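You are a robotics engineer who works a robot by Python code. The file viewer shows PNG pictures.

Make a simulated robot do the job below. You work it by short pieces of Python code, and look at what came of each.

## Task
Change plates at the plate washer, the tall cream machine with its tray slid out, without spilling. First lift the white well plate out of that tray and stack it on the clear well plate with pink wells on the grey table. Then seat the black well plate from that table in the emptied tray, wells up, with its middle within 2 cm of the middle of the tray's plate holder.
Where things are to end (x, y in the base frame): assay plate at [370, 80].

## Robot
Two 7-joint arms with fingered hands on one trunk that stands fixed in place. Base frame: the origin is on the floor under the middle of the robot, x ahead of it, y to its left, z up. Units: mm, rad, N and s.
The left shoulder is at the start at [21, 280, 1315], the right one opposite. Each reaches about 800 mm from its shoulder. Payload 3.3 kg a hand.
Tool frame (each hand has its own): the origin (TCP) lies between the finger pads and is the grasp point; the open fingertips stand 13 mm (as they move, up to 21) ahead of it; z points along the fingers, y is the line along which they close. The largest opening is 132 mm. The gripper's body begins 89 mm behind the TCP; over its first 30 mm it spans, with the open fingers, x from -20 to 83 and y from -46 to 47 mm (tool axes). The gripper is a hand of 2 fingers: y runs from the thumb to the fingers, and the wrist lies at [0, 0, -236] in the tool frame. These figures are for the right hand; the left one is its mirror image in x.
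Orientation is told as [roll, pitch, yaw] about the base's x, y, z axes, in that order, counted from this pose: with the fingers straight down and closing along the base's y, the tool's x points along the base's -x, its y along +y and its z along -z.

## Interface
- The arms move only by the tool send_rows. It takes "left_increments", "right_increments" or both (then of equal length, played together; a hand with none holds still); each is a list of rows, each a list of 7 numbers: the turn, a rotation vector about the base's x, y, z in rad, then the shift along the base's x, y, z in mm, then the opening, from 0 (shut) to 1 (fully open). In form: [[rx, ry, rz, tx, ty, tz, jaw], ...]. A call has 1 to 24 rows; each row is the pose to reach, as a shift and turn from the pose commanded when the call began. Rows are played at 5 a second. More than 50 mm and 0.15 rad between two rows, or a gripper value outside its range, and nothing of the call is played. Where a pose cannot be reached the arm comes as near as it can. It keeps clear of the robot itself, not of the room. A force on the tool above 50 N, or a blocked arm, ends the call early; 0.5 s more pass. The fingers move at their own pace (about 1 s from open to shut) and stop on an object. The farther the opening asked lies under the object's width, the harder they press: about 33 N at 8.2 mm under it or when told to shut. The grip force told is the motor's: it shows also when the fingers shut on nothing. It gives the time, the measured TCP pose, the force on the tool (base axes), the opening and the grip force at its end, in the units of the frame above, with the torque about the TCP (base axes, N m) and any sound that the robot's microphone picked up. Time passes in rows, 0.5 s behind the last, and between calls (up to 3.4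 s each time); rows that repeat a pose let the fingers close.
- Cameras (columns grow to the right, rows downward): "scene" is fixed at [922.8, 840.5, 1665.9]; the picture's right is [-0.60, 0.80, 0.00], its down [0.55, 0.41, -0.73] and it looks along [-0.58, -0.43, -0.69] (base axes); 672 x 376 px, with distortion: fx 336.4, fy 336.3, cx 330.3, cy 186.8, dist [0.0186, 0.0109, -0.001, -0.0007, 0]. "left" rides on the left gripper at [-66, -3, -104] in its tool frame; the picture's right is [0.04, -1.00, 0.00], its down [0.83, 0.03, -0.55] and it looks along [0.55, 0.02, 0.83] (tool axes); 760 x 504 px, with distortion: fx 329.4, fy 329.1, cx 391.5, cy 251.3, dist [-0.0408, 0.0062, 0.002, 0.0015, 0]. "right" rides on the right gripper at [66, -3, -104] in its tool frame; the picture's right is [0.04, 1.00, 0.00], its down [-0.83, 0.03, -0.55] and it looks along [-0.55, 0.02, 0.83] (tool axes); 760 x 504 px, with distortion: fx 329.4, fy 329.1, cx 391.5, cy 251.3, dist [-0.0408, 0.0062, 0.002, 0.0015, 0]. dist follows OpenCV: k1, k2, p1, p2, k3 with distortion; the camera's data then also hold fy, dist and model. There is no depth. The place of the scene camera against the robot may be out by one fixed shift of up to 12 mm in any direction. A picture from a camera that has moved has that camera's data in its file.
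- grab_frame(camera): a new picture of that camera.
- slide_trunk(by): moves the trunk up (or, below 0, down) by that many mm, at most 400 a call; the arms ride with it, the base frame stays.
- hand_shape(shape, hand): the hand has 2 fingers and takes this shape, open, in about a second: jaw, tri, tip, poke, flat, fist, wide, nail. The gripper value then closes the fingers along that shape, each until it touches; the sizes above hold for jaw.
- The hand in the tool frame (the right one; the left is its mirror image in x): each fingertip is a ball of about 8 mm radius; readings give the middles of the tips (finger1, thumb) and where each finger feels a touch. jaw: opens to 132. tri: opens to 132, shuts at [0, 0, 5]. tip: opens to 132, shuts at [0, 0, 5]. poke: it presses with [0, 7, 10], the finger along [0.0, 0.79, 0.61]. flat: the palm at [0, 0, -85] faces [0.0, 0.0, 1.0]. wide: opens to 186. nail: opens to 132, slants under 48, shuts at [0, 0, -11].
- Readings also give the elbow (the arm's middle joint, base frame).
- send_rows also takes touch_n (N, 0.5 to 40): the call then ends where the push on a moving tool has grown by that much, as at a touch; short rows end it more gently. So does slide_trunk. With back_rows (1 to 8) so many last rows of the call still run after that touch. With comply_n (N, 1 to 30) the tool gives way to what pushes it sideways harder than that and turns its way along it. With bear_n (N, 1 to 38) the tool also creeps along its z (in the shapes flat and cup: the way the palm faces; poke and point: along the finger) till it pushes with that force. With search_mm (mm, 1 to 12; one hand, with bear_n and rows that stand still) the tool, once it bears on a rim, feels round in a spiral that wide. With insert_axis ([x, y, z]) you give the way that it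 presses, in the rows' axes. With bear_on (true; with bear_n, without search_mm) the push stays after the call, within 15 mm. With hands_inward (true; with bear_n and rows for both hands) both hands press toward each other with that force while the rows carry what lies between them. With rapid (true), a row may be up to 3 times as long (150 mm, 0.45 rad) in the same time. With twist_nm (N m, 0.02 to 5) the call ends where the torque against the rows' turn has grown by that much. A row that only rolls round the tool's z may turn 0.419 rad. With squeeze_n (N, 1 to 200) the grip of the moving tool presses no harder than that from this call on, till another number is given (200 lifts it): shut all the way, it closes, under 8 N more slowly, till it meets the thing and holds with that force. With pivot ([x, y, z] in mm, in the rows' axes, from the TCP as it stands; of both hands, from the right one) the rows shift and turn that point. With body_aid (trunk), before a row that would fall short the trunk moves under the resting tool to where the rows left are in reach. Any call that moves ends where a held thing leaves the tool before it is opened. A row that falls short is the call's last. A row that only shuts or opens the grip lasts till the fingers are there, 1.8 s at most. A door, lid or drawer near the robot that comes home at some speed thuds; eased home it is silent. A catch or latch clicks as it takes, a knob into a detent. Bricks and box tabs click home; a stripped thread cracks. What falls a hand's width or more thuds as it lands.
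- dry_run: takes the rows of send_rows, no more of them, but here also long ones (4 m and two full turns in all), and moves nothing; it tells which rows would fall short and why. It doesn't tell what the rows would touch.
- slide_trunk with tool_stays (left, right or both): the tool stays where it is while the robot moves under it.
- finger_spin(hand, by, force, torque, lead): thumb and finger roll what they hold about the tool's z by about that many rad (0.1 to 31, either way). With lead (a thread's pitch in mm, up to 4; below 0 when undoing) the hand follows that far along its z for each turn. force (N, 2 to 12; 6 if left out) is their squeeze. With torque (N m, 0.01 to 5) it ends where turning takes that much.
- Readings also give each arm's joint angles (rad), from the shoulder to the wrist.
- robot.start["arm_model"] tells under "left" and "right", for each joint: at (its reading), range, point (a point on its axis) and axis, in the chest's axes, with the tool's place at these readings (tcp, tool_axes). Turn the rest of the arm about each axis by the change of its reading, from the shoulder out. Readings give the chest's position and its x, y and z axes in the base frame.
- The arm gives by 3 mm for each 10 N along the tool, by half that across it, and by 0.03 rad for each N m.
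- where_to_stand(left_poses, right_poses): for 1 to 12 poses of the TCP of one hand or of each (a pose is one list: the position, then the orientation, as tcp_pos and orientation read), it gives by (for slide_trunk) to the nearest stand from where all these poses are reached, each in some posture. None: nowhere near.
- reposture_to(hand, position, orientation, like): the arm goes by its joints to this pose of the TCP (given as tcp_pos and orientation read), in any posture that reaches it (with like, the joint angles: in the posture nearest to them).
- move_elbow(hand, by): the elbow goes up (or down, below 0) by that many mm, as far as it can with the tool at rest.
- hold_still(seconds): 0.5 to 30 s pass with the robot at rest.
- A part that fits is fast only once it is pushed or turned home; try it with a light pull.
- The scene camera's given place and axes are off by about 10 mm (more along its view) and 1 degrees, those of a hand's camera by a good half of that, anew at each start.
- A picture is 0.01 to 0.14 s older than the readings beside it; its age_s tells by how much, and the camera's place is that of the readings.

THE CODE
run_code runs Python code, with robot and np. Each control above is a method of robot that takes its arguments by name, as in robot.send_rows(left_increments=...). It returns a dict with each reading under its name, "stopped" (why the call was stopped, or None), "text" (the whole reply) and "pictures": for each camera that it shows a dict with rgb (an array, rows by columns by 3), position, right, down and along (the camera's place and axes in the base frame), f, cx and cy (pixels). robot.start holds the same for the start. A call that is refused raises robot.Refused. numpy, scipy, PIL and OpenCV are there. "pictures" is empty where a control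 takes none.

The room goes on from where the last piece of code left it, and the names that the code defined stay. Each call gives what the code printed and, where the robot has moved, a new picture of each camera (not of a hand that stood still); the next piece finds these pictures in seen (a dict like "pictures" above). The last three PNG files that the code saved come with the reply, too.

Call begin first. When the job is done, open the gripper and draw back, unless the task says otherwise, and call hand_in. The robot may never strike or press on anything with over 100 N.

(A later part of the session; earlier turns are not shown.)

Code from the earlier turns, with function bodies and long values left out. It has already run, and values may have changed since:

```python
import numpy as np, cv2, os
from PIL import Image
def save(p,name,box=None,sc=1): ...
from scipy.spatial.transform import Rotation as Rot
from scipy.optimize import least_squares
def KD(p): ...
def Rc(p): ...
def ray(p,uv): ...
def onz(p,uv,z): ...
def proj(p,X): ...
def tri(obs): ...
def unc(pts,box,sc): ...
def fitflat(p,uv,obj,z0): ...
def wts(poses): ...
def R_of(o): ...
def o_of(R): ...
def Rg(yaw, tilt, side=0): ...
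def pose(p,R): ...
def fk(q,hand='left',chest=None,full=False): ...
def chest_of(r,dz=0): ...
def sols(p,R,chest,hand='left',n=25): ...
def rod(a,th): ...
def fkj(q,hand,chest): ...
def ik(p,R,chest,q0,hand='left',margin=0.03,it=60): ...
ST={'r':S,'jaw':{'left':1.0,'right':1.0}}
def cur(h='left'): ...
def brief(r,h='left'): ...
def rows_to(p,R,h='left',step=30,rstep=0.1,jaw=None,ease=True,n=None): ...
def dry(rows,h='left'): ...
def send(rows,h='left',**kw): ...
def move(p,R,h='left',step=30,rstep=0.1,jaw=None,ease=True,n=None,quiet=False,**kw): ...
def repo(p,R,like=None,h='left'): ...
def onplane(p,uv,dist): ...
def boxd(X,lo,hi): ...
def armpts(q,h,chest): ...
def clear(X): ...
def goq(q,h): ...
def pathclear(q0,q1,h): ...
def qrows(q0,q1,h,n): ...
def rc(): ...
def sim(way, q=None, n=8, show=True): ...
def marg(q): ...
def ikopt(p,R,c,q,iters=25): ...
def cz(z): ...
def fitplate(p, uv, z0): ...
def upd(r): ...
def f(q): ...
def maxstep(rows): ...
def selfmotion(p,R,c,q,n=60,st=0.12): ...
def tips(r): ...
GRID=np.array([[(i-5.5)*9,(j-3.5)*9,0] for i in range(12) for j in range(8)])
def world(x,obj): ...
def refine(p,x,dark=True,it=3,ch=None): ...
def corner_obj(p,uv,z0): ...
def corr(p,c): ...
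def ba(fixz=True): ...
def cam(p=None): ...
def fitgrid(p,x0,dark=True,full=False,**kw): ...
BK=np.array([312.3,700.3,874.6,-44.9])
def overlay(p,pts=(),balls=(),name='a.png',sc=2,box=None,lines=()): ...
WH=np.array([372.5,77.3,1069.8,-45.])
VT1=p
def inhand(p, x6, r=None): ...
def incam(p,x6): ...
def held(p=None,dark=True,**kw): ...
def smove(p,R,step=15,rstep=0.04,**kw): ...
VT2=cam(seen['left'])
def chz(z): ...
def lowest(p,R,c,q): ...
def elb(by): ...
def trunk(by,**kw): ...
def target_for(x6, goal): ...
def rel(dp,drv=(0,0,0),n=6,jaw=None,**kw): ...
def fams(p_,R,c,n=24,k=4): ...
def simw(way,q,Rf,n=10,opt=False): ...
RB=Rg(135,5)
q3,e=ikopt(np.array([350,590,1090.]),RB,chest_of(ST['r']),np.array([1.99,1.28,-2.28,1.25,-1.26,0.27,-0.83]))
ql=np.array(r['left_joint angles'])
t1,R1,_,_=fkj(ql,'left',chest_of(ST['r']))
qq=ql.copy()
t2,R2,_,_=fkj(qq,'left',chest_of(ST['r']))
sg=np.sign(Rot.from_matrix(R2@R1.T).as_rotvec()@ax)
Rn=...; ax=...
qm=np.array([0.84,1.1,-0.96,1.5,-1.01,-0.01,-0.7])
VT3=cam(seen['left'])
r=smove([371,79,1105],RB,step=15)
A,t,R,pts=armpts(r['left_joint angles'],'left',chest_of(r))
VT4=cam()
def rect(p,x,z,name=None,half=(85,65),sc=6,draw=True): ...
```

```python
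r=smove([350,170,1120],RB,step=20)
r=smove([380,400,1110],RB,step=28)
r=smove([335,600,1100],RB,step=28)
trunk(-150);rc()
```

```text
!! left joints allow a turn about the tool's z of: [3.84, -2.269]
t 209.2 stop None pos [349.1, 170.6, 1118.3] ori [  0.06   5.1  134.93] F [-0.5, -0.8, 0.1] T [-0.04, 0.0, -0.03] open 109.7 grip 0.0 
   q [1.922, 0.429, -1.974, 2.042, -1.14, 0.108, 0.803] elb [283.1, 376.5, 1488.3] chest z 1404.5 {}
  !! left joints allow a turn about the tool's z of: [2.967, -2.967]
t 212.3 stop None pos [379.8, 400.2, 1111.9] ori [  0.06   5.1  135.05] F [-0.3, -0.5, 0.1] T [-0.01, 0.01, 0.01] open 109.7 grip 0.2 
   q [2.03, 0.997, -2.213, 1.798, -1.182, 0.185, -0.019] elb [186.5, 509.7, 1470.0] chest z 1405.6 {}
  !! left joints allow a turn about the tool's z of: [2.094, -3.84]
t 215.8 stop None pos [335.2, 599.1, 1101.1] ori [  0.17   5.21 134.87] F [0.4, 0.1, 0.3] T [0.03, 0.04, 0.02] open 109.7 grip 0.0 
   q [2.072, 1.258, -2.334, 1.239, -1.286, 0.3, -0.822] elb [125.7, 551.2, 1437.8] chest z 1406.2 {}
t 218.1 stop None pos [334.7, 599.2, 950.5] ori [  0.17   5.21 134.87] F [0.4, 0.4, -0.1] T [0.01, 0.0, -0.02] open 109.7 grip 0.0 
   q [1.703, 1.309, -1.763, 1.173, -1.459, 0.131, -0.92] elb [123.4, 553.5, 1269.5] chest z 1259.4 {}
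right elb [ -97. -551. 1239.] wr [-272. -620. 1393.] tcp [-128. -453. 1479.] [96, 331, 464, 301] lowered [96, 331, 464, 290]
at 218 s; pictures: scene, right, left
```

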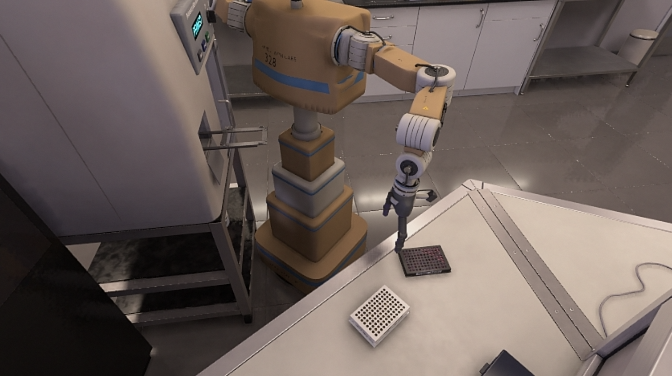

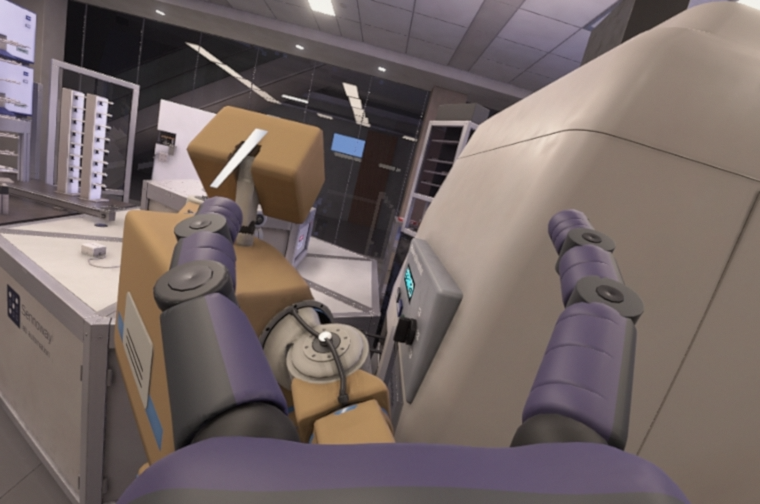

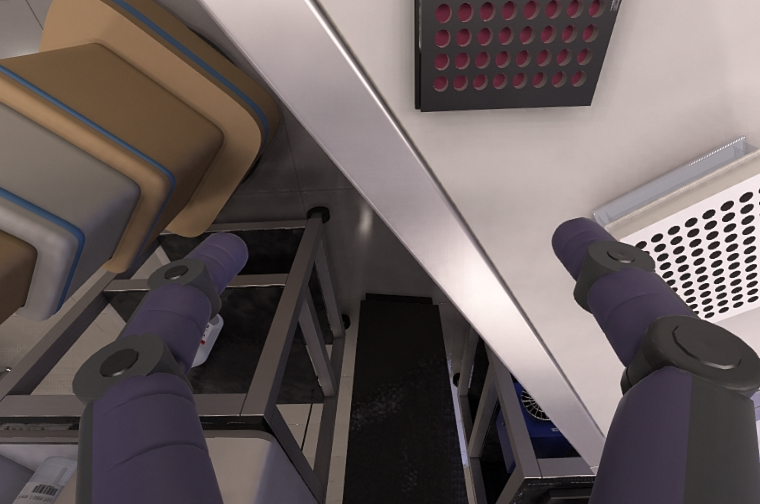

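```python
trunk(-18)
elb(30)
r=smove([313,699,915],RB,step=12)
print(dry(rows_to([312,700,872],RB,step=8)).split('\n')[0])
VB=cam();rect(VB,BK,BK[2],'a.png')
```

```text
t 219.0 stop None pos [335.5, 600.1, 933.0] ori [  0.17   5.21 134.87] F [-0.1, -0.4, -0.2] T [-0.02, 0.04, 0.01] open 109.7 grip 0.1 
   q [1.714, 1.309, -1.773, 1.175, -1.457, 0.134, -0.918] elb [125.6, 552.6, 1249.6] chest z 1240.0 {}
t 220.1 stop None pos [335.6, 599.8, 933.3] ori [  0.17   5.21 134.87] F [0.6, -0.9, 0.4] T [0.0, 0.01, -0.01] open 109.7 grip 0.1 
   q [2.047, 1.278, -2.272, 1.243, -1.306, 0.272, -0.831] elb [126.3, 552.2, 1273.2] chest z 1240.1 {}
  !! left joints allow a turn about the tool's z of: [1.745, -4.363]
t 223.2 stop None pos [313.2, 698.6, 913.4] ori [ -0.23   4.87 134.87] F [-1.3, -0.7, 0.6] T [-0.01, 0.02, 0.01] open 109.7 grip 0.1 
   q [1.745, 1.079, -2.47, 0.524, -1.159, 0.763, -1.216] elb [177.6, 528.2, 1241.4] chest z 1239.6 {}
every row is in reach
at 223 s; pictures: scene, right, left, a.png
```

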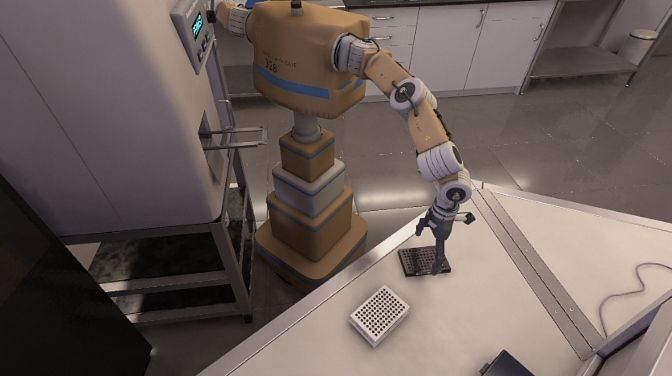

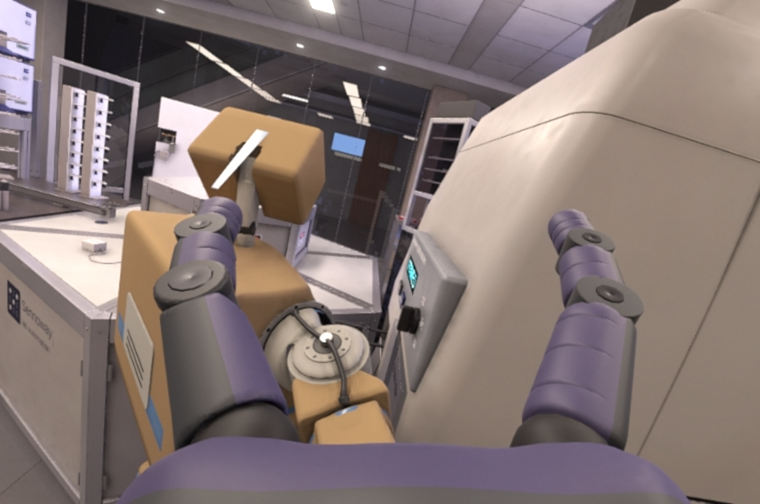

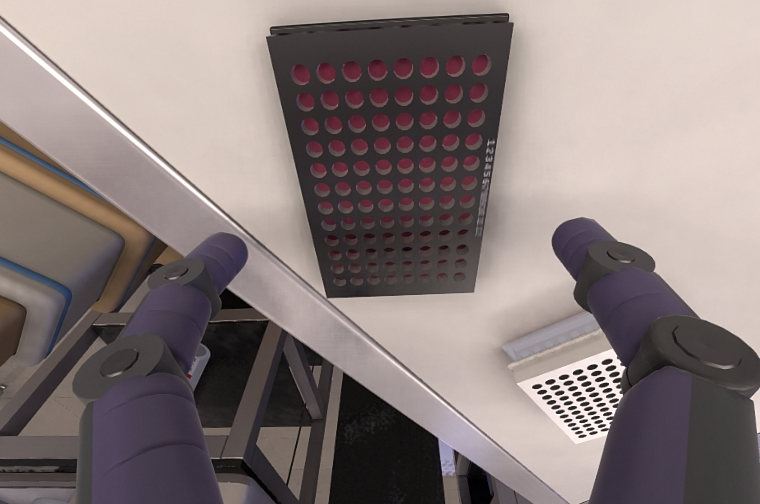

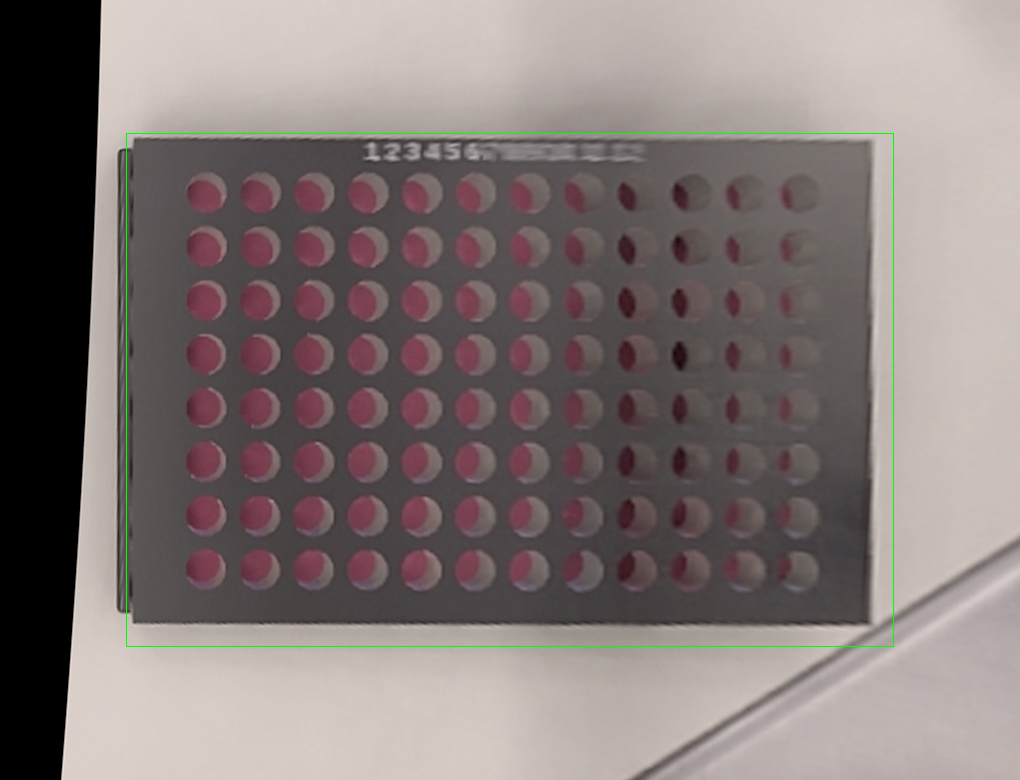

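```python
from scipy.ndimage import map_coordinates,gaussian_filter
def W6(v,obj): return np.asarray(obj)@Rot.from_euler('xyz',v[3:],degrees=True).as_matrix().T+v[:3]
def fitrim(p,x0,full=True,rad=3.4,win=(1.8,1.0,0.6)):
    v=np.r_[x0[:3],0,0,x0[3]] if len(x0)==4 else np.array(x0,float)
    img=gaussian_filter(p['rgb'].astype(float),(0.5,0.5,0))
    an=np.arange(12)*np.pi/6;N=np.tile(np.c_[np.cos(an),np.sin(an),0*an],(96,1));B=np.repeat(GRID,12,0)+rad*N
    e1=np.linspace(-55,55,40);e2=np.linspace(-35,35,30)
    for sg in (1,-1):
        B=np.r_[B,np.c_[e1,0*e1+40.5*sg,0*e1],np.c_[0*e2+61.6*sg,e2,0*e2]];N=np.r_[N,np.tile([0,sg,0],(40,1)),np.tile([sg,0,0],(30,1))]
    for w_ in win:
        s=np.linspace(-w_-.3,w_+.3,25)
        U=proj(p,W6(v,(B[:,None]+s[None,:,None]*N[:,None]).reshape(-1,3)))
        C=np.stack([map_coordinates(img[...,k],[U[:,1],U[:,0]],order=1,mode='nearest') for k in range(3)],-1).reshape(len(B),25,3)
        g=np.linalg.norm(C[:,4:]-C[:,:-4],axis=2)/(4*(s[1]-s[0]));sm=s[2:-2];i=g.argmax(1);gm=g.max(1)
        U=U.reshape(len(B),25,2);ok=(gm>18)&(i>0)&(i<20)&(U[:,12,1]>3)&(U[:,12,1]<500)
        uv=U[np.arange(len(B)),i+2][ok];Bo,No=B[ok],N[ok];dd=ray(p,uv)
        def f(x):
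            x=x if full else np.r_[x[:3],0,0,x[3]]
            R=Rot.from_euler('xyz',x[3:],degrees=True).as_matrix();o=(p['position']-x[:3])@R;dl=dd@R
            X=o-dl*(o[2]/dl[:,2])[:,None];return ((X-Bo)*No).sum(1)
        r=least_squares(f,v if full else v[[0,1,2,5]],loss='cauchy',f_scale=0.2);v=r.x if full else np.r_[r.x[:3],0,0,r.x[3]]
    return v,int(ok.sum()),float(np.median(np.abs(r.fun)))
print('white check',fitrim(VT1,WH))
print(fitrim(VB,[312.3,702.1,874.6,-45]),fitrim(VB,[312.3,702.1,874.6,-45],full=False))
r=smove([312,701.5,892],RB,step=6)
r=send([[0,0,0,0,0,0,0.76]]*3)
p=cam();xb,n,e=fitrim(p,[312.3,702.1,874.6,-45]);print(xb,n,e);print(r['left_fingertips'],tips(r))
```

```text
white check (array([ 371.77,   77.43, 1070.76,   -0.11,    0.12,  -45.09]), 1292, 0.15162925575010266)
(array([312.44, 702.15, 874.44,   0.05,  -0.07, -45.07]), 1107, 0.12646314587202948) (array([312.44, 702.16, 874.48,   0.  ,   0.  , -45.08]), 1107, 0.12947485255057956)
  !! left joints allow a turn about the tool's z of: [1.92, -4.189]
t 224.9 stop None pos [312.6, 701.7, 891.5] ori [ -0.23   4.87 134.87] F [0.7, 0.0, -0.1] T [0.02, 0.01, 0.01] open 109.7 grip 0.1 
   q [1.648, 1.07, -2.457, 0.499, -1.066, 0.801, -1.161] elb [182.2, 524.5, 1228.7] chest z 1239.6 {}
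  !! left joints allow a turn about the tool's z of: [1.92, -4.189]
[311.39 701.22 873.86   0.02   0.06 -44.92] 1147 0.08525217586483554
[[-0.4, 57.6, 5.3], [-0.2, -58.7, 5.6]] [[271.92 661.36 885.9 ]
 [354.54 743.21 886.2 ]]
at 226 s; pictures: scene, left
```

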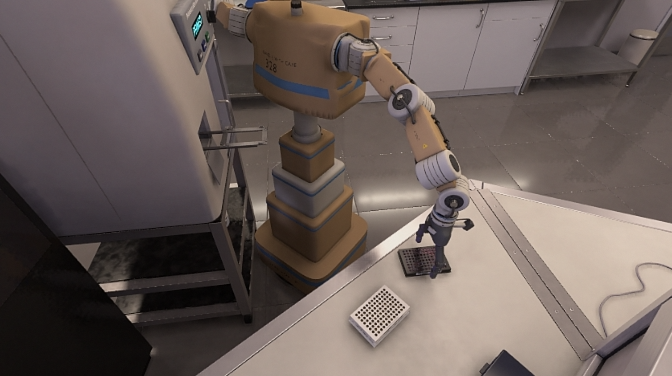

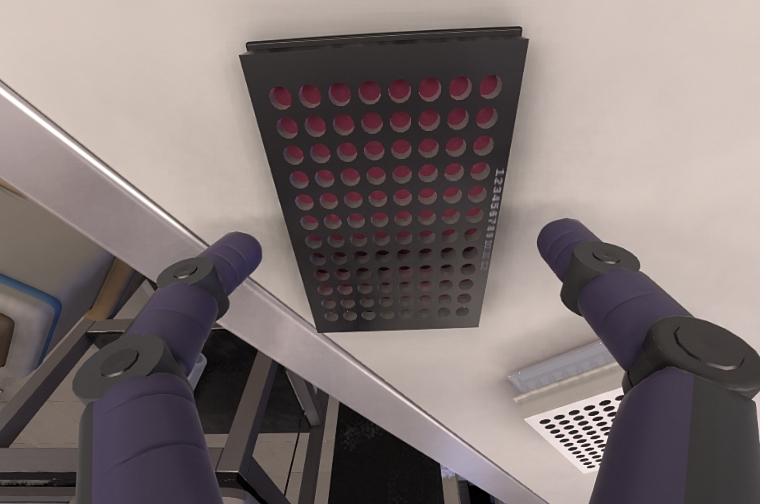

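```python
BK=np.array([311.9,701.7,874.3,-45.])
r=rel([-0.9,-0.2,-16.5],n=12,touch_n=3.0)
p=cam();xb,n,e=fitrim(p,BK);print(xb,n,e);print(tips(r),tips(r).mean(0))
```

```text
!! left joints allow a turn about the tool's z of: [1.92, -4.189]
t 229.0 stop None pos [310.2, 700.5, 874.5] ori [ -0.29   4.93 134.82] F [-0.7, 0.3, -1.0] T [0.01, -0.01, -0.03] open 98.6 grip 0.2 
   q [1.548, 1.058, -2.381, 0.452, -1.044, 0.801, -1.166] elb [180.8, 524.4, 1210.6] chest z 1239.6 {}
[310.42 702.3  875.82   0.01  -0.06 -45.02] 1137 0.08363750273442501
[[269.42 659.86 868.9 ]
 [352.04 741.71 869.2 ]] [310.73 700.79 869.05]
at 229 s; pictures: scene, left
```

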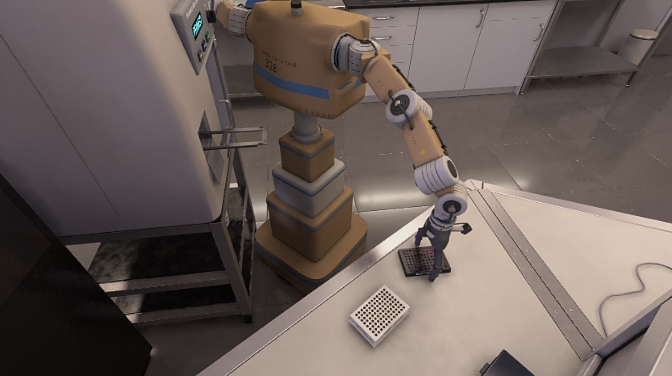

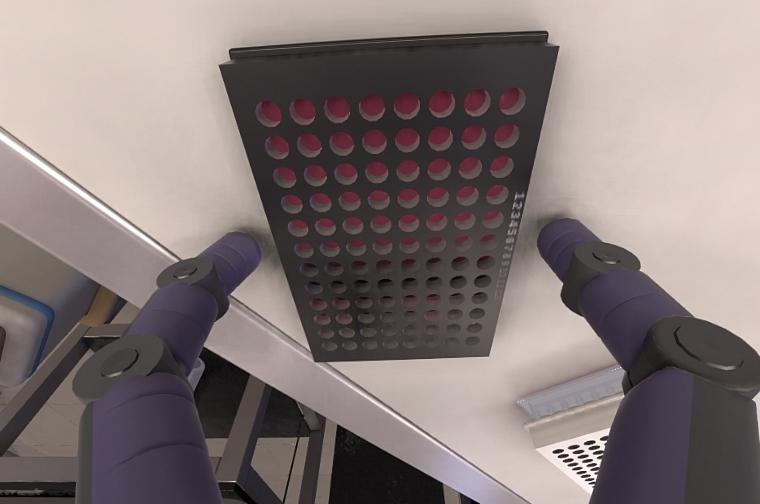

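```python
rows=[[0,0,0,0.0,0.7,0.8,j] for j in (0.73,0.70,0.67,0.64,0.61,0.58,0.55,0.52,0.50,0.50,0.50)]
r=send(rows,squeeze_n=15);brief(r);print(r['left_fingertips'],tips(r))
p=cam();x6,n,e=fitrim(p,BK);print(x6,n,e)
CP,CR=incam(p,x6);HP,HR=inhand(p,x6);print(HP)
def held(p=None):
    p=cam() if p is None else p
    R=Rc(p);c=p['position']+R@CP;x0=np.r_[c,Rot.from_matrix(R@CR).as_euler('xyz',degrees=True)]
    x6,n,e=fitrim(p,x0);cp,cr=incam(p,x6)
    print('plate',x6,n,round(e,2),'slip',cp-CP,np.degrees(Rot.from_matrix(cr@CR.T).as_rotvec()));return x6,p
if r['left_gripper_force']>12 and 70<r['left_opening']<82:
    r=rel([0,0,8],n=8);x6,p=held()
```

```text
!! left joints allow a turn about the tool's z of: [1.92, -4.189]
t 231.8 stop None pos [310.6, 703.3, 875.6] ori [ -0.29   4.93 134.82] F [0.6, -0.2, -1.1] T [0.02, 0.0, -0.01] open 75.1 grip 15.2 
   q [1.546, 1.051, -2.403, 0.438, -1.031, 0.826, -1.159] elb [182.3, 521.1, 1211.8] chest z 1239.6 {'left_touch': [[-0.4, 38.6, 4.7], [-0.9, -42.3, 4.9]]}
[[-0.2, 43.7, 5.6], [0.3, -47.7, 5.0]] [[279.83 672.31 869.79]
 [344.95 736.44 870.88]]
[312.95 703.75 875.53  -0.03  -0.1  -45.04] 1147 0.10694072812140475
[ 1.32 -1.98  0.2 ]
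  !! left joints allow a turn about the tool's z of: [1.92, -4.189]
t 233.5 stop None pos [310.0, 702.6, 884.4] ori [ -0.29   4.93 134.82] F [-1.1, 0.6, -0.6] T [-0.03, 0.01, 0.0] open 75.1 grip 15.5 
   q [1.581, 1.056, -2.407, 0.445, -1.07, 0.813, -1.185] elb [184.4, 523.5, 1217.1] chest z 1239.6 {'left_touch': [[0.2, 38.9, 5.5], [0.3, -42.4, 5.3]]}
plate [313.34 703.11 883.22  -0.21   0.12 -45.  ] 1157 0.08 slip [ 0.   -0.01  0.06] [ 0.18 -0.07 -0.04]
at 234 s; pictures: scene, left
```

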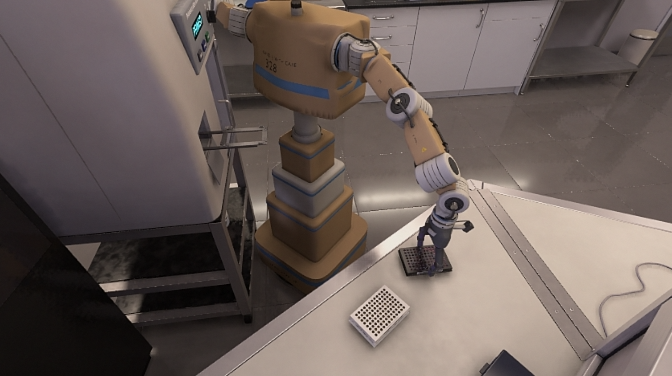

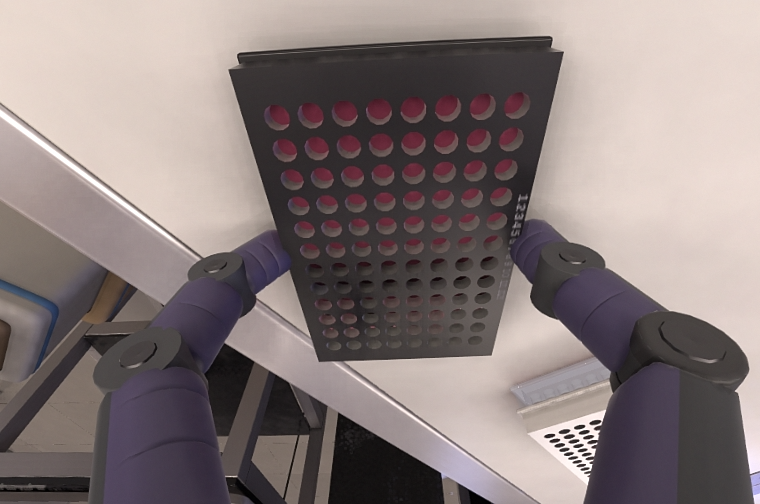

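```python
r=smove([313,698,918],RB,step=6);held()
r=smove([335,600,935],RB,step=10);held()
trunk(85);held();trunk(82);held();rc()
elb(30);held()
```

```text
!! left joints allow a turn about the tool's z of: [1.745, -4.363]
t 236.0 stop None pos [315.4, 698.3, 917.2] ori [  0.4    5.1  135.28] F [0.9, 0.2, 0.4] T [0.02, 0.04, 0.02] open 75.1 grip 14.7 
   q [1.7, 1.035, -2.491, 0.433, -1.182, 0.845, -1.244] elb [186.1, 520.7, 1235.5] chest z 1239.6 {'left_touch': [[-0.3, 38.9, 5.1], [0.4, -42.3, 4.8]]}
plate [315.24 699.02 917.19  -0.85  -0.06 -44.75] 1154 0.08 slip [ 0.   -0.01  0.06] [ 0.19 -0.07 -0.03]
  !! left joints allow a turn about the tool's z of: [2.094, -3.84]
t 239.4 stop None pos [333.6, 599.9, 935.6] ori [ -0.4    5.04 134.82] F [0.1, -0.5, -0.4] T [0.02, 0.01, 0.01] open 75.1 grip 14.6 
   q [1.885, 1.316, -1.988, 1.229, -1.414, 0.178, -0.878] elb [121.0, 556.6, 1258.8] chest z 1239.6 {'left_touch': [[-0.7, 38.2, 4.9], [-0.2, -42.1, 5.8]]}
plate [335.53 601.18 933.99  -0.16   0.06 -45.31] 1117 0.08 slip [-0.02 -0.07  0.14] [ 0.24 -0.06 -0.04]
t 241.1 stop None pos [334.1, 598.5, 1019.8] ori [ -0.29   5.04 134.82] F [-0.7, 0.5, -0.2] T [-0.01, -0.04, 0.01] open 75.1 grip 15.0 
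   q [1.747, 1.314, -1.812, 1.197, -1.459, 0.133, -0.904] elb [121.2, 555.1, 1337.5] chest z 1324.7 {'left_touch': [[-0.1, 38.8, 4.9], [-0.3, -42.4, 4.7]]}
plate [ 335.85  598.78 1019.43   -0.22    0.04  -45.23] 1111 0.08 slip [-0.01 -0.07  0.16] [ 0.27 -0.03 -0.03]
t 242.6 stop None pos [333.9, 599.0, 1100.7] ori [ -0.17   5.1  134.82] F [-0.7, 0.2, 0.1] T [0.03, -0.02, 0.01] open 75.1 grip 15.4 
   q [1.733, 1.309, -1.806, 1.189, -1.456, 0.134, -0.908] elb [121.1, 555.6, 1417.8] chest z 1407.7 {'left_touch': [[-0.5, 39.0, 5.4], [0.6, -42.0, 3.7]]}
plate [ 335.9   601.17 1101.51   -0.21    0.14  -45.21] 1113 0.08 slip [-0.01 -0.06  0.15] [ 0.26 -0.07 -0.05]
right elb [-100. -550. 1386.] wr [-274. -619. 1541.] tcp [-130. -452. 1627.] [100, 333, 469, 324] lowered [99, 333, 465, 291]
t 243.8 stop None pos [333.4, 598.7, 1102.7] ori [ -0.17   4.93 134.82] F [0.1, 0.1, -0.9] T [0.04, 0.01, 0.0] open 75.1 grip 15.0 
   q [2.091, 1.269, -2.346, 1.26, -1.288, 0.286, -0.813] elb [121.6, 553.5, 1442.9] chest z 1407.4 {'left_touch': [[-0.2, 38.7, 4.9], [-0.3, -41.8, 4.8]]}
plate [ 333.95  598.9  1101.54   -0.22    0.03  -45.26] 1139 0.09 slip [ 0.01 -0.01  0.23] [ 0.28 -0.06 -0.03]
at 244 s; pictures: scene, right, left
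```

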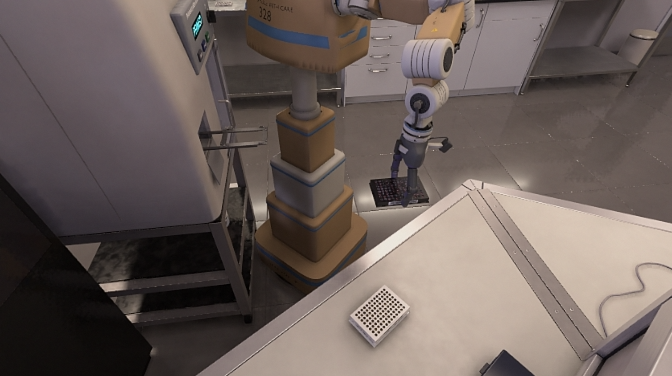

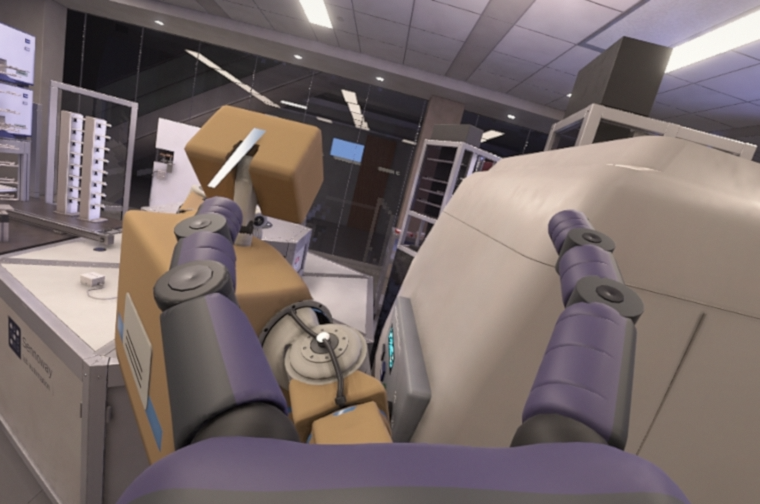

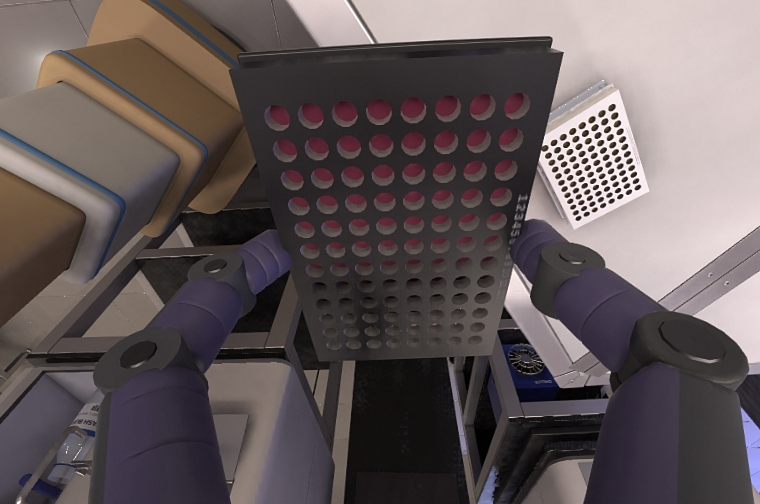

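```python
r=smove([380,400,1110],RB);held()
elb(20)
r=smove([355,175,1115],RB);held()
r=smove([371,79,1100],RB,step=10);x6,p=held()
TG=np.array([372.2,77.6,1070.3,-45.])
rect(p,TG,1056,'a.png')
```

```text
!! left joints allow a turn about the tool's z of: [2.967, -2.967]
t 248.9 stop None pos [379.3, 401.8, 1108.9] ori [  0.17   5.27 135.22] F [0.2, 0.6, -0.4] T [0.02, -0.01, -0.04] open 75.1 grip 14.7 
   q [1.941, 1.026, -2.091, 1.787, -1.243, 0.15, -0.038] elb [184.5, 516.6, 1455.6] chest z 1406.9 {'left_touch': [[0.3, 39.4, 5.0], [0.0, -42.3, 5.3]]}
plate [ 381.77  402.06 1108.17   -0.67    0.03  -44.66] 1150 0.08 slip [ 0.03 -0.01  0.25] [ 0.45 -0.02 -0.02]
t 249.8 stop None pos [379.2, 401.6, 1109.0] ori [  0.17   5.27 135.22] F [-1.6, -0.1, -0.9] T [-0.02, -0.01, 0.0] open 75.1 grip 14.5 
   q [2.093, 0.972, -2.321, 1.81, -1.112, 0.208, 0.005] elb [185.8, 507.1, 1481.0] chest z 1404.2 {'left_touch': [[0.5, 38.8, 5.1], [0.0, -42.2, 5.1]]}
  !! left joints allow a turn about the tool's z of: [3.84, -2.269]
t 254.9 stop None pos [356.5, 174.0, 1115.6] ori [  0.     4.76 134.87] F [0.0, -0.3, -1.3] T [0.0, -0.02, 0.01] open 75.1 grip 15.2 
   q [1.902, 0.431, -1.969, 2.005, -1.154, 0.108, 0.764] elb [282.1, 377.5, 1486.1] chest z 1404.7 {'left_touch': [[0.5, 39.0, 5.1], [-0.8, -41.5, 4.9]]}
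plate [ 357.85  174.94 1114.27   -0.26    0.68  -45.14] 1229 0.08 slip [0.06 0.01 0.32] [ 0.61 -0.01 -0.01]
  !! left joints allow a turn about the tool's z of: [4.014, -2.269]
t 258.5 stop None pos [369.4, 78.3, 1099.5] ori [  0.     4.76 134.87] F [1.2, 0.2, 0.0] T [0.03, 0.01, -0.01] open 74.4 grip 14.8 
   q [1.822, 0.11, -1.941, 1.723, -1.138, 0.134, 0.827] elb [306.1, 284.9, 1469.4] chest z 1408.7 {'left_touch': [[-0.4, 38.9, 4.8], [-0.1, -41.9, 4.0]]}
plate [ 373.76   80.16 1098.82   -0.36    0.66  -45.11] 1219 0.08 slip [0.06 0.03 0.33] [0.64 0.02 0.  ]
at 258 s; pictures: scene, left, a.png
```

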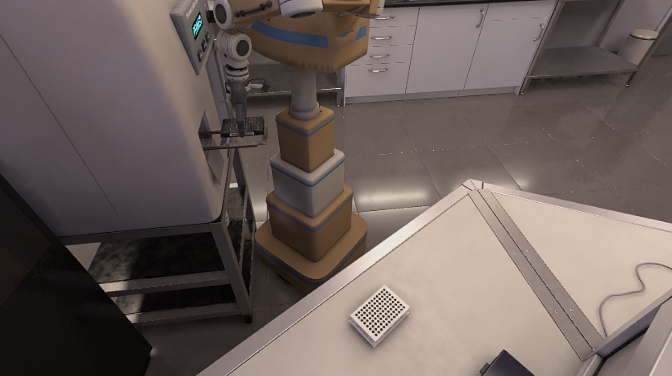

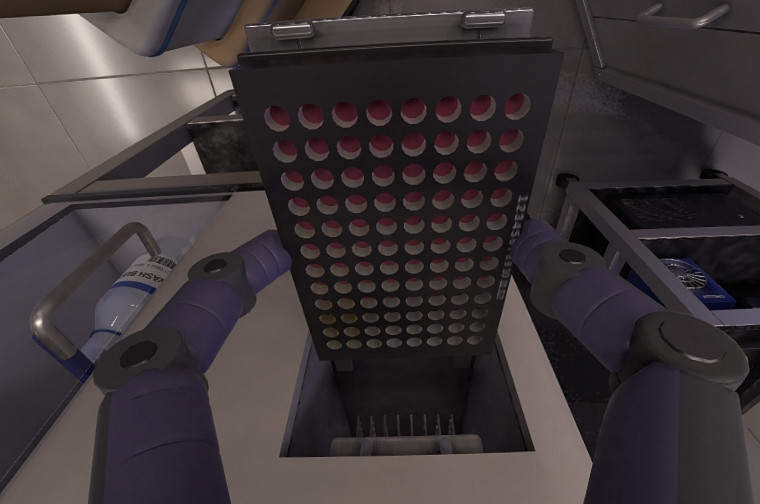

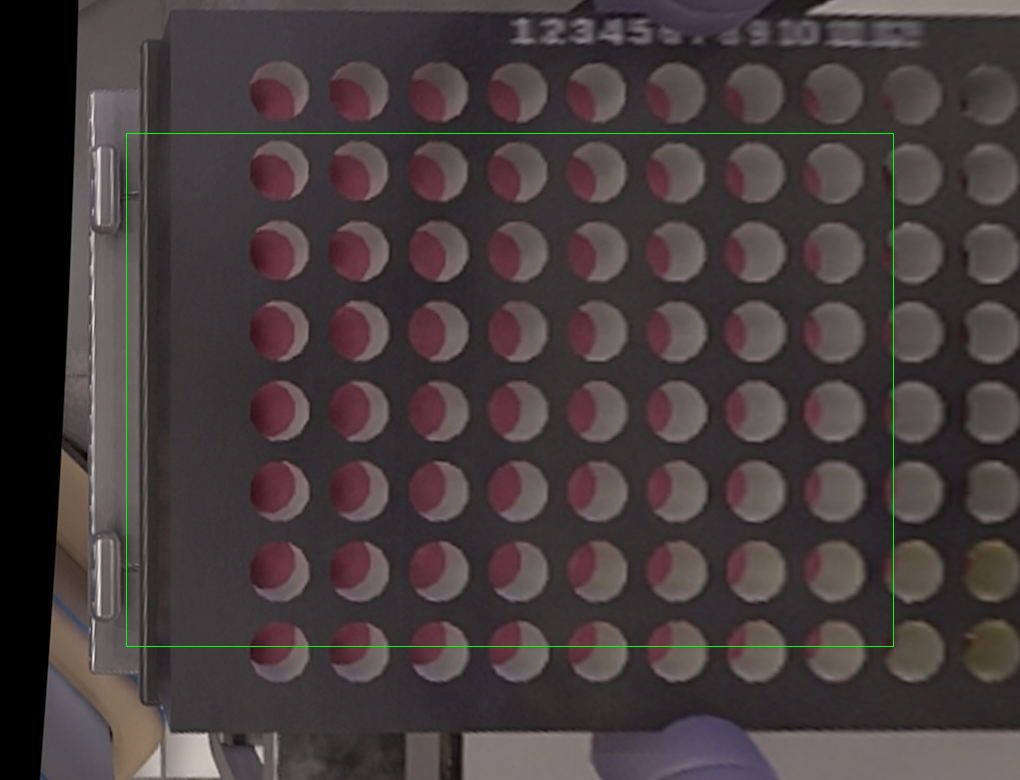

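```python
Rp=Rot.from_euler('xyz',x6[3:],degrees=True);dr=(Rot.from_euler('z',-45,degrees=True)*Rp.inv()).as_rotvec();print(np.degrees(dr))
r=rel([-0.7,-1.55,-19],np.degrees(dr),n=10);x6,p=held()
def nearend(p,x6):
    a=rect(p,TG,1056,half=(80,60),sc=8,draw=False)[:,:260].copy()
    # outline of the held plate's foot, dropped onto the holder
    F=W6(x6,[[-63.9,42.7,-14.4],[-63.9,-42.7,-14.4],[63.9,-42.7,-14.4],[63.9,42.7,-14.4]])
    L=(F-np.r_[TG[:2],0])@Rot.from_euler('z',-45,degrees=True).as_matrix()
    pts=np.c_[(L[:,0]+80)*8,(60-L[:,1])*8];print('foot px',pts[:2].round(1).tolist(),'centre',L[:,:2].mean(0))
    cv2.polylines(a,[pts.round().astype(np.int32)],True,(0,255,0),1);return a
a=nearend(p,x6);b4=rect(VT4,TG,1056,half=(80,60),sc=8,draw=True)[:,:260]
Image.fromarray(np.concatenate([a,b4],1)).save('a.png')
```

```text
[-0.22 -0.73  0.11]
  !! left joints allow a turn about the tool's z of: [4.014, -2.269]
t 260.9 stop None pos [369.0, 77.3, 1080.6] ori [ -0.34   5.56 135.45] F [-0.4, -0.1, -1.1] T [0.02, 0.01, -0.02] open 74.4 grip 15.1 
   q [1.777, 0.105, -1.96, 1.73, -1.114, 0.066, 0.841] elb [309.5, 284.4, 1457.8] chest z 1408.7 {'left_touch': [[-0.1, 39.6, 4.8], [0.2, -41.9, 5.2]]}
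plate [ 373.05   78.2  1080.02    0.05   -0.16  -44.53] 1229 0.08 slip [0.07 0.02 0.35] [ 0.65  0.   -0.01]
foot px [[127.8, 134.3], [133.4, 817.5]] centre [0.22 1.04]
at 261 s; pictures: scene, left, a.png
```

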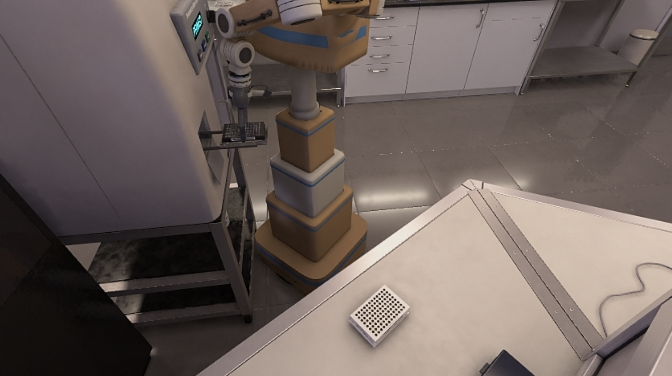

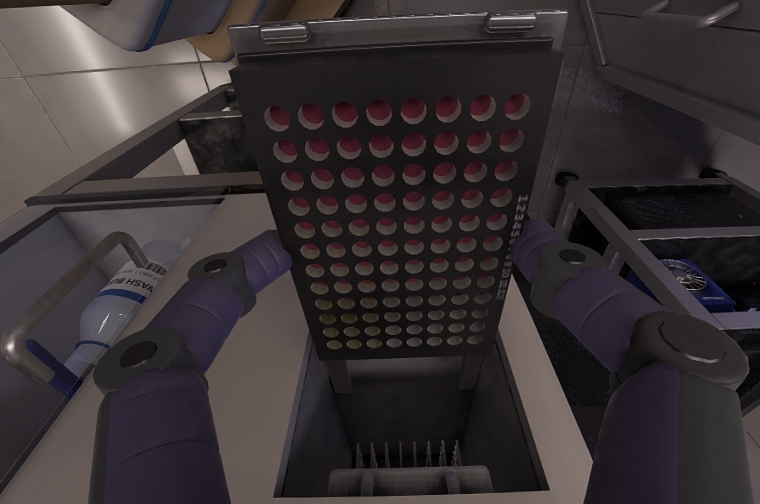

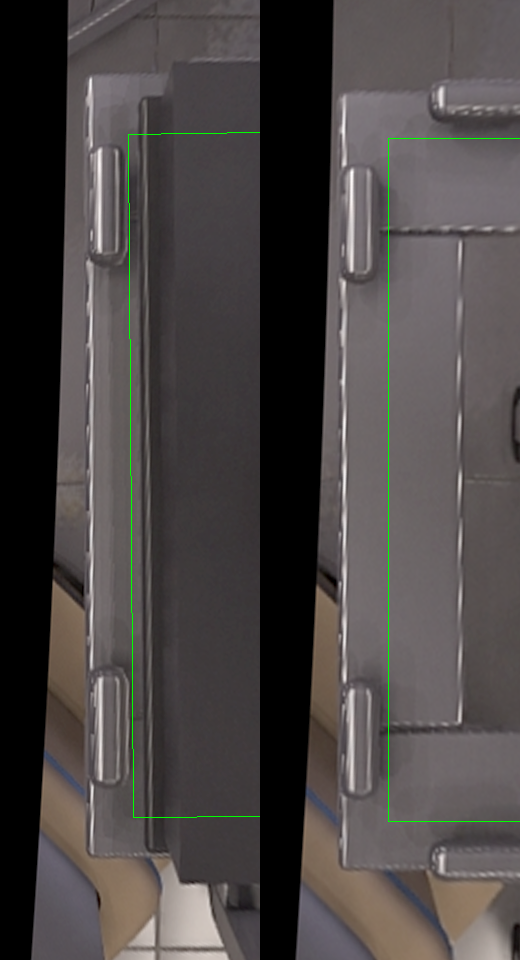

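```python
r=rel([1.15,0.0,-2.0],(0,0.1,-0.43),n=5);x6,p=held()
a=nearend(p,x6);Image.fromarray(np.concatenate([a,b4],1)).save('a.png')
```

```text
!! left joints allow a turn about the tool's z of: [4.014, -2.269]
t 262.2 stop None pos [371.2, 76.3, 1079.0] ori [ -0.46   5.44 134.93] F [0.8, 0.5, -0.9] T [-0.03, 0.02, -0.01] open 74.4 grip 15.0 
   q [1.773, 0.099, -1.963, 1.714, -1.112, 0.07, 0.824] elb [306.8, 285.1, 1456.6] chest z 1408.7 {'left_touch': [[0.2, 38.9, 5.3], [-0.3, -41.8, 4.6]]}
plate [ 374.31   77.48 1077.74    0.     -0.03  -45.08] 1234 0.08 slip [0.07 0.03 0.35] [ 0.65 -0.   -0.  ]
foot px [[142.0, 126.4], [141.0, 809.6]] centre [1.58 1.41]
at 262 s; pictures: scene, a.png
```

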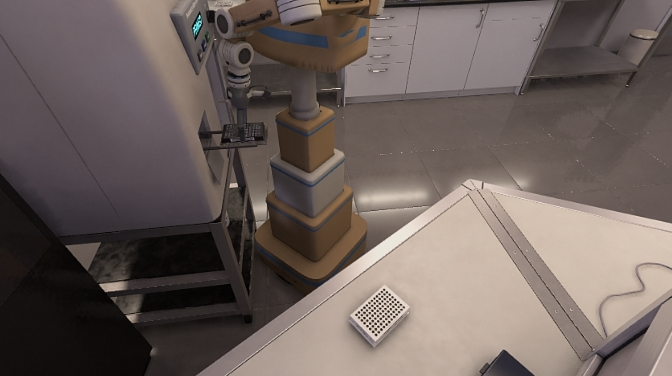

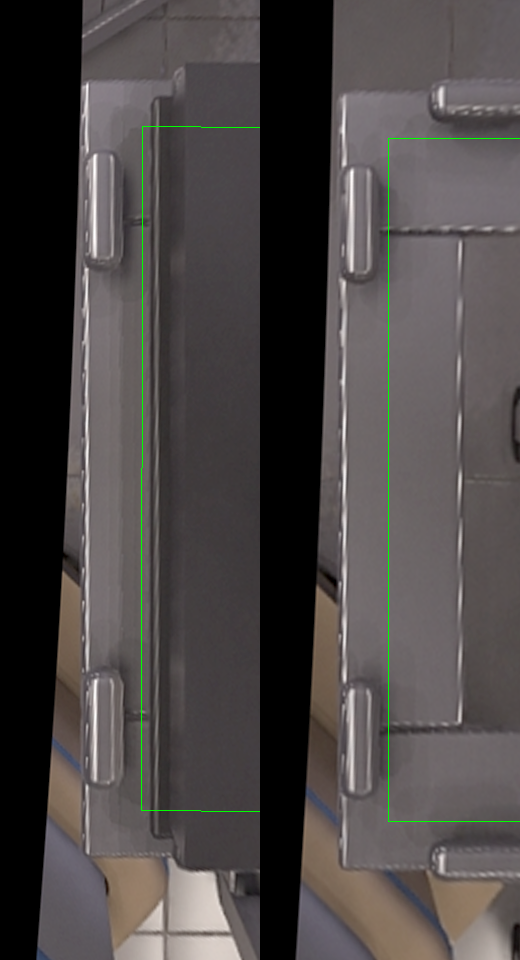

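```python
r=rel([-0.65,0.65,-1.0],n=4);x6,p=held()
a=nearend(p,x6)
j=ST['jaw']['left']
r=send([[0,0,0,0,0,-0.6*i,j] for i in range(1,19)],touch_n=2.5);brief(r);x6,p=held()
r=upd(robot.hold_still(seconds=0.6));print(r['left_mean force'],r['left_torque'])
a2=nearend(p,x6);Image.fromarray(np.concatenate([a,a2,b4],1)).save('a.png')
```

```text
!! left joints allow a turn about the tool's z of: [4.014, -2.269]
t 263.1 stop None pos [371.6, 77.8, 1078.0] ori [ -0.46   5.44 134.87] F [-0.1, 0.5, -1.7] T [0.0, 0.02, 0.04] open 74.4 grip 15.0 
   q [1.772, 0.105, -1.965, 1.721, -1.11, 0.066, 0.824] elb [311.2, 283.4, 1455.1] chest z 1408.7 {'left_touch': [[-0.6, 38.9, 5.7], [1.2, -41.8, 4.8]]}
plate [ 372.48   78.93 1077.83   -0.03   -0.15  -45.04] 1238 0.08 slip [0.07 0.03 0.34] [ 0.66 -0.   -0.  ]
foot px [[123.4, 129.0], [123.0, 812.2]] centre [-0.7   1.13]
  !! left joints allow a turn about the tool's z of: [4.014, -2.269]
  !! stopped in row 16 (left hand): the force on the tool changed by as much as was asked; the commanded pose now lies on the row's line, as far along as the tool got
t 266.8 stop stopped in row 16 (left hand): the force on the tool changed by as much as was asked; the commanded pose now lies on the row's line, as far along as the tool got pos [370.2, 77.8, 1069.8] ori [ -0.46   5.44 134.87] F [0.2, -0.5, 0.8] T [0.03, -0.02, 0.02] open 74.3 grip 14.8 
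   q [1.754, 0.099, -1.974, 1.712, -1.103, 0.051, 0.819] elb [310.0, 281.1, 1449.8] chest z 1408.7 {'left_touch': [[-0.1, 38.9, 5.3], [0.1, -42.9, 4.7]]}
plate [ 372.56   79.41 1069.95    0.08   -0.04  -45.11] 1235 0.08 slip [0.05 0.19 0.21] [ 0.7  0.  -0. ]
[0.07, -0.4, 1.12] [0.01, 0.02, -0.01]
foot px [[121.3, 125.0], [120.0, 808.2]] centre [-1.02  1.55]
at 267 s; pictures: scene, left, a.png
```

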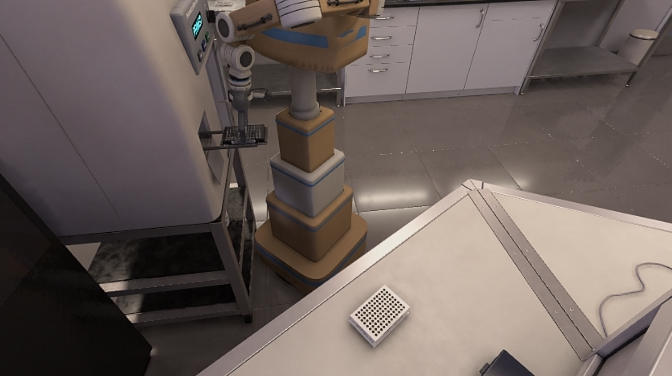

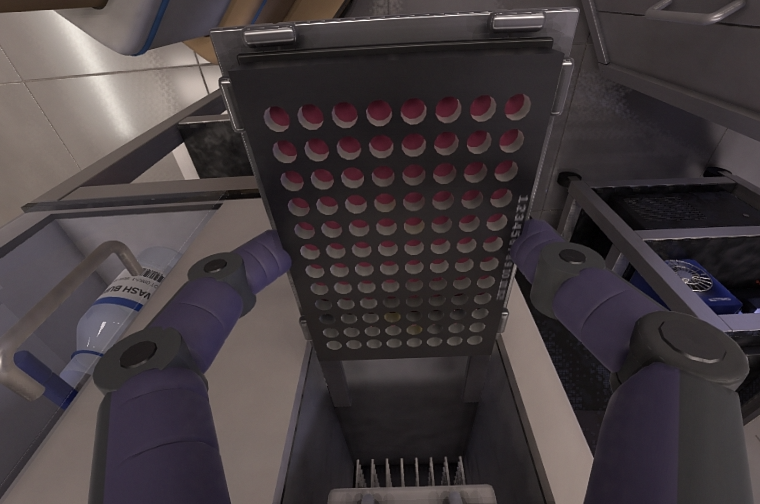

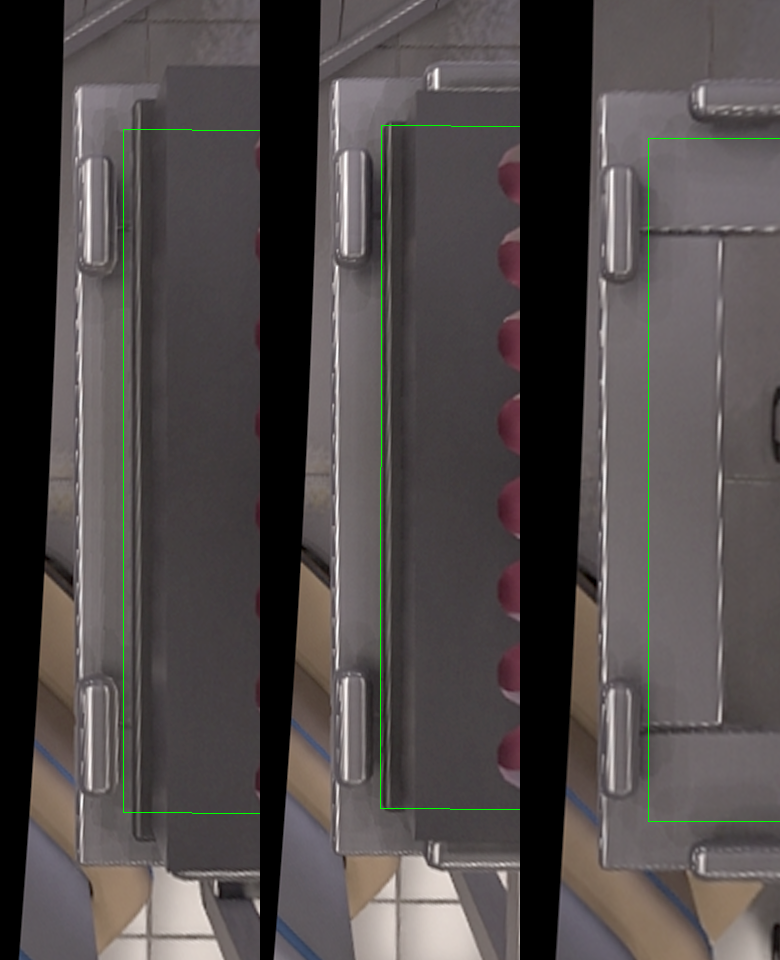

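```python
r=send([[0,0,0,0,0,0.2,j] for j in (0.54,0.57,0.60,0.63,0.66,0.70,0.74,0.78,0.78)]);brief(r)
p=cam();print(fitrim(p,TG))
r=rel([-4,4,45],n=10)
p=cam();xf,n,e=fitrim(p,TG);print(xf,n,e)
rect(p,TG,1056,'a.png')
```

```text
!! left joints allow a turn about the tool's z of: [4.014, -2.269]
t 270.3 stop None pos [370.2, 78.0, 1069.5] ori [ -0.46   5.44 134.87] F [0.3, 0.5, 0.0] T [0.0, -0.02, -0.01] open 101.6 grip 0.1 
   q [1.752, 0.099, -1.974, 1.712, -1.103, 0.051, 0.819] elb [311.1, 282.8, 1448.6] chest z 1408.7 {}
(array([ 372.51,   79.54, 1069.97,    0.06,   -0.05,  -45.1 ]), 1177, 0.08982875560347026)
  !! left joints allow a turn about the tool's z of: [4.014, -2.094]
t 272.6 stop None pos [366.7, 80.8, 1116.5] ori [ -0.46   5.44 134.93] F [-1.1, -1.4, -0.8] T [0.03, 0.01, 0.03] open 101.6 grip 0.0 
   q [1.85, 0.138, -1.899, 1.782, -1.169, 0.133, 0.857] elb [303.0, 295.2, 1482.5] chest z 1408.7 {}
[ 371.82   79.16 1069.36   -0.02   -0.09  -45.18] 1110 0.08898639508286155
at 273 s; pictures: scene, left, a.png
```

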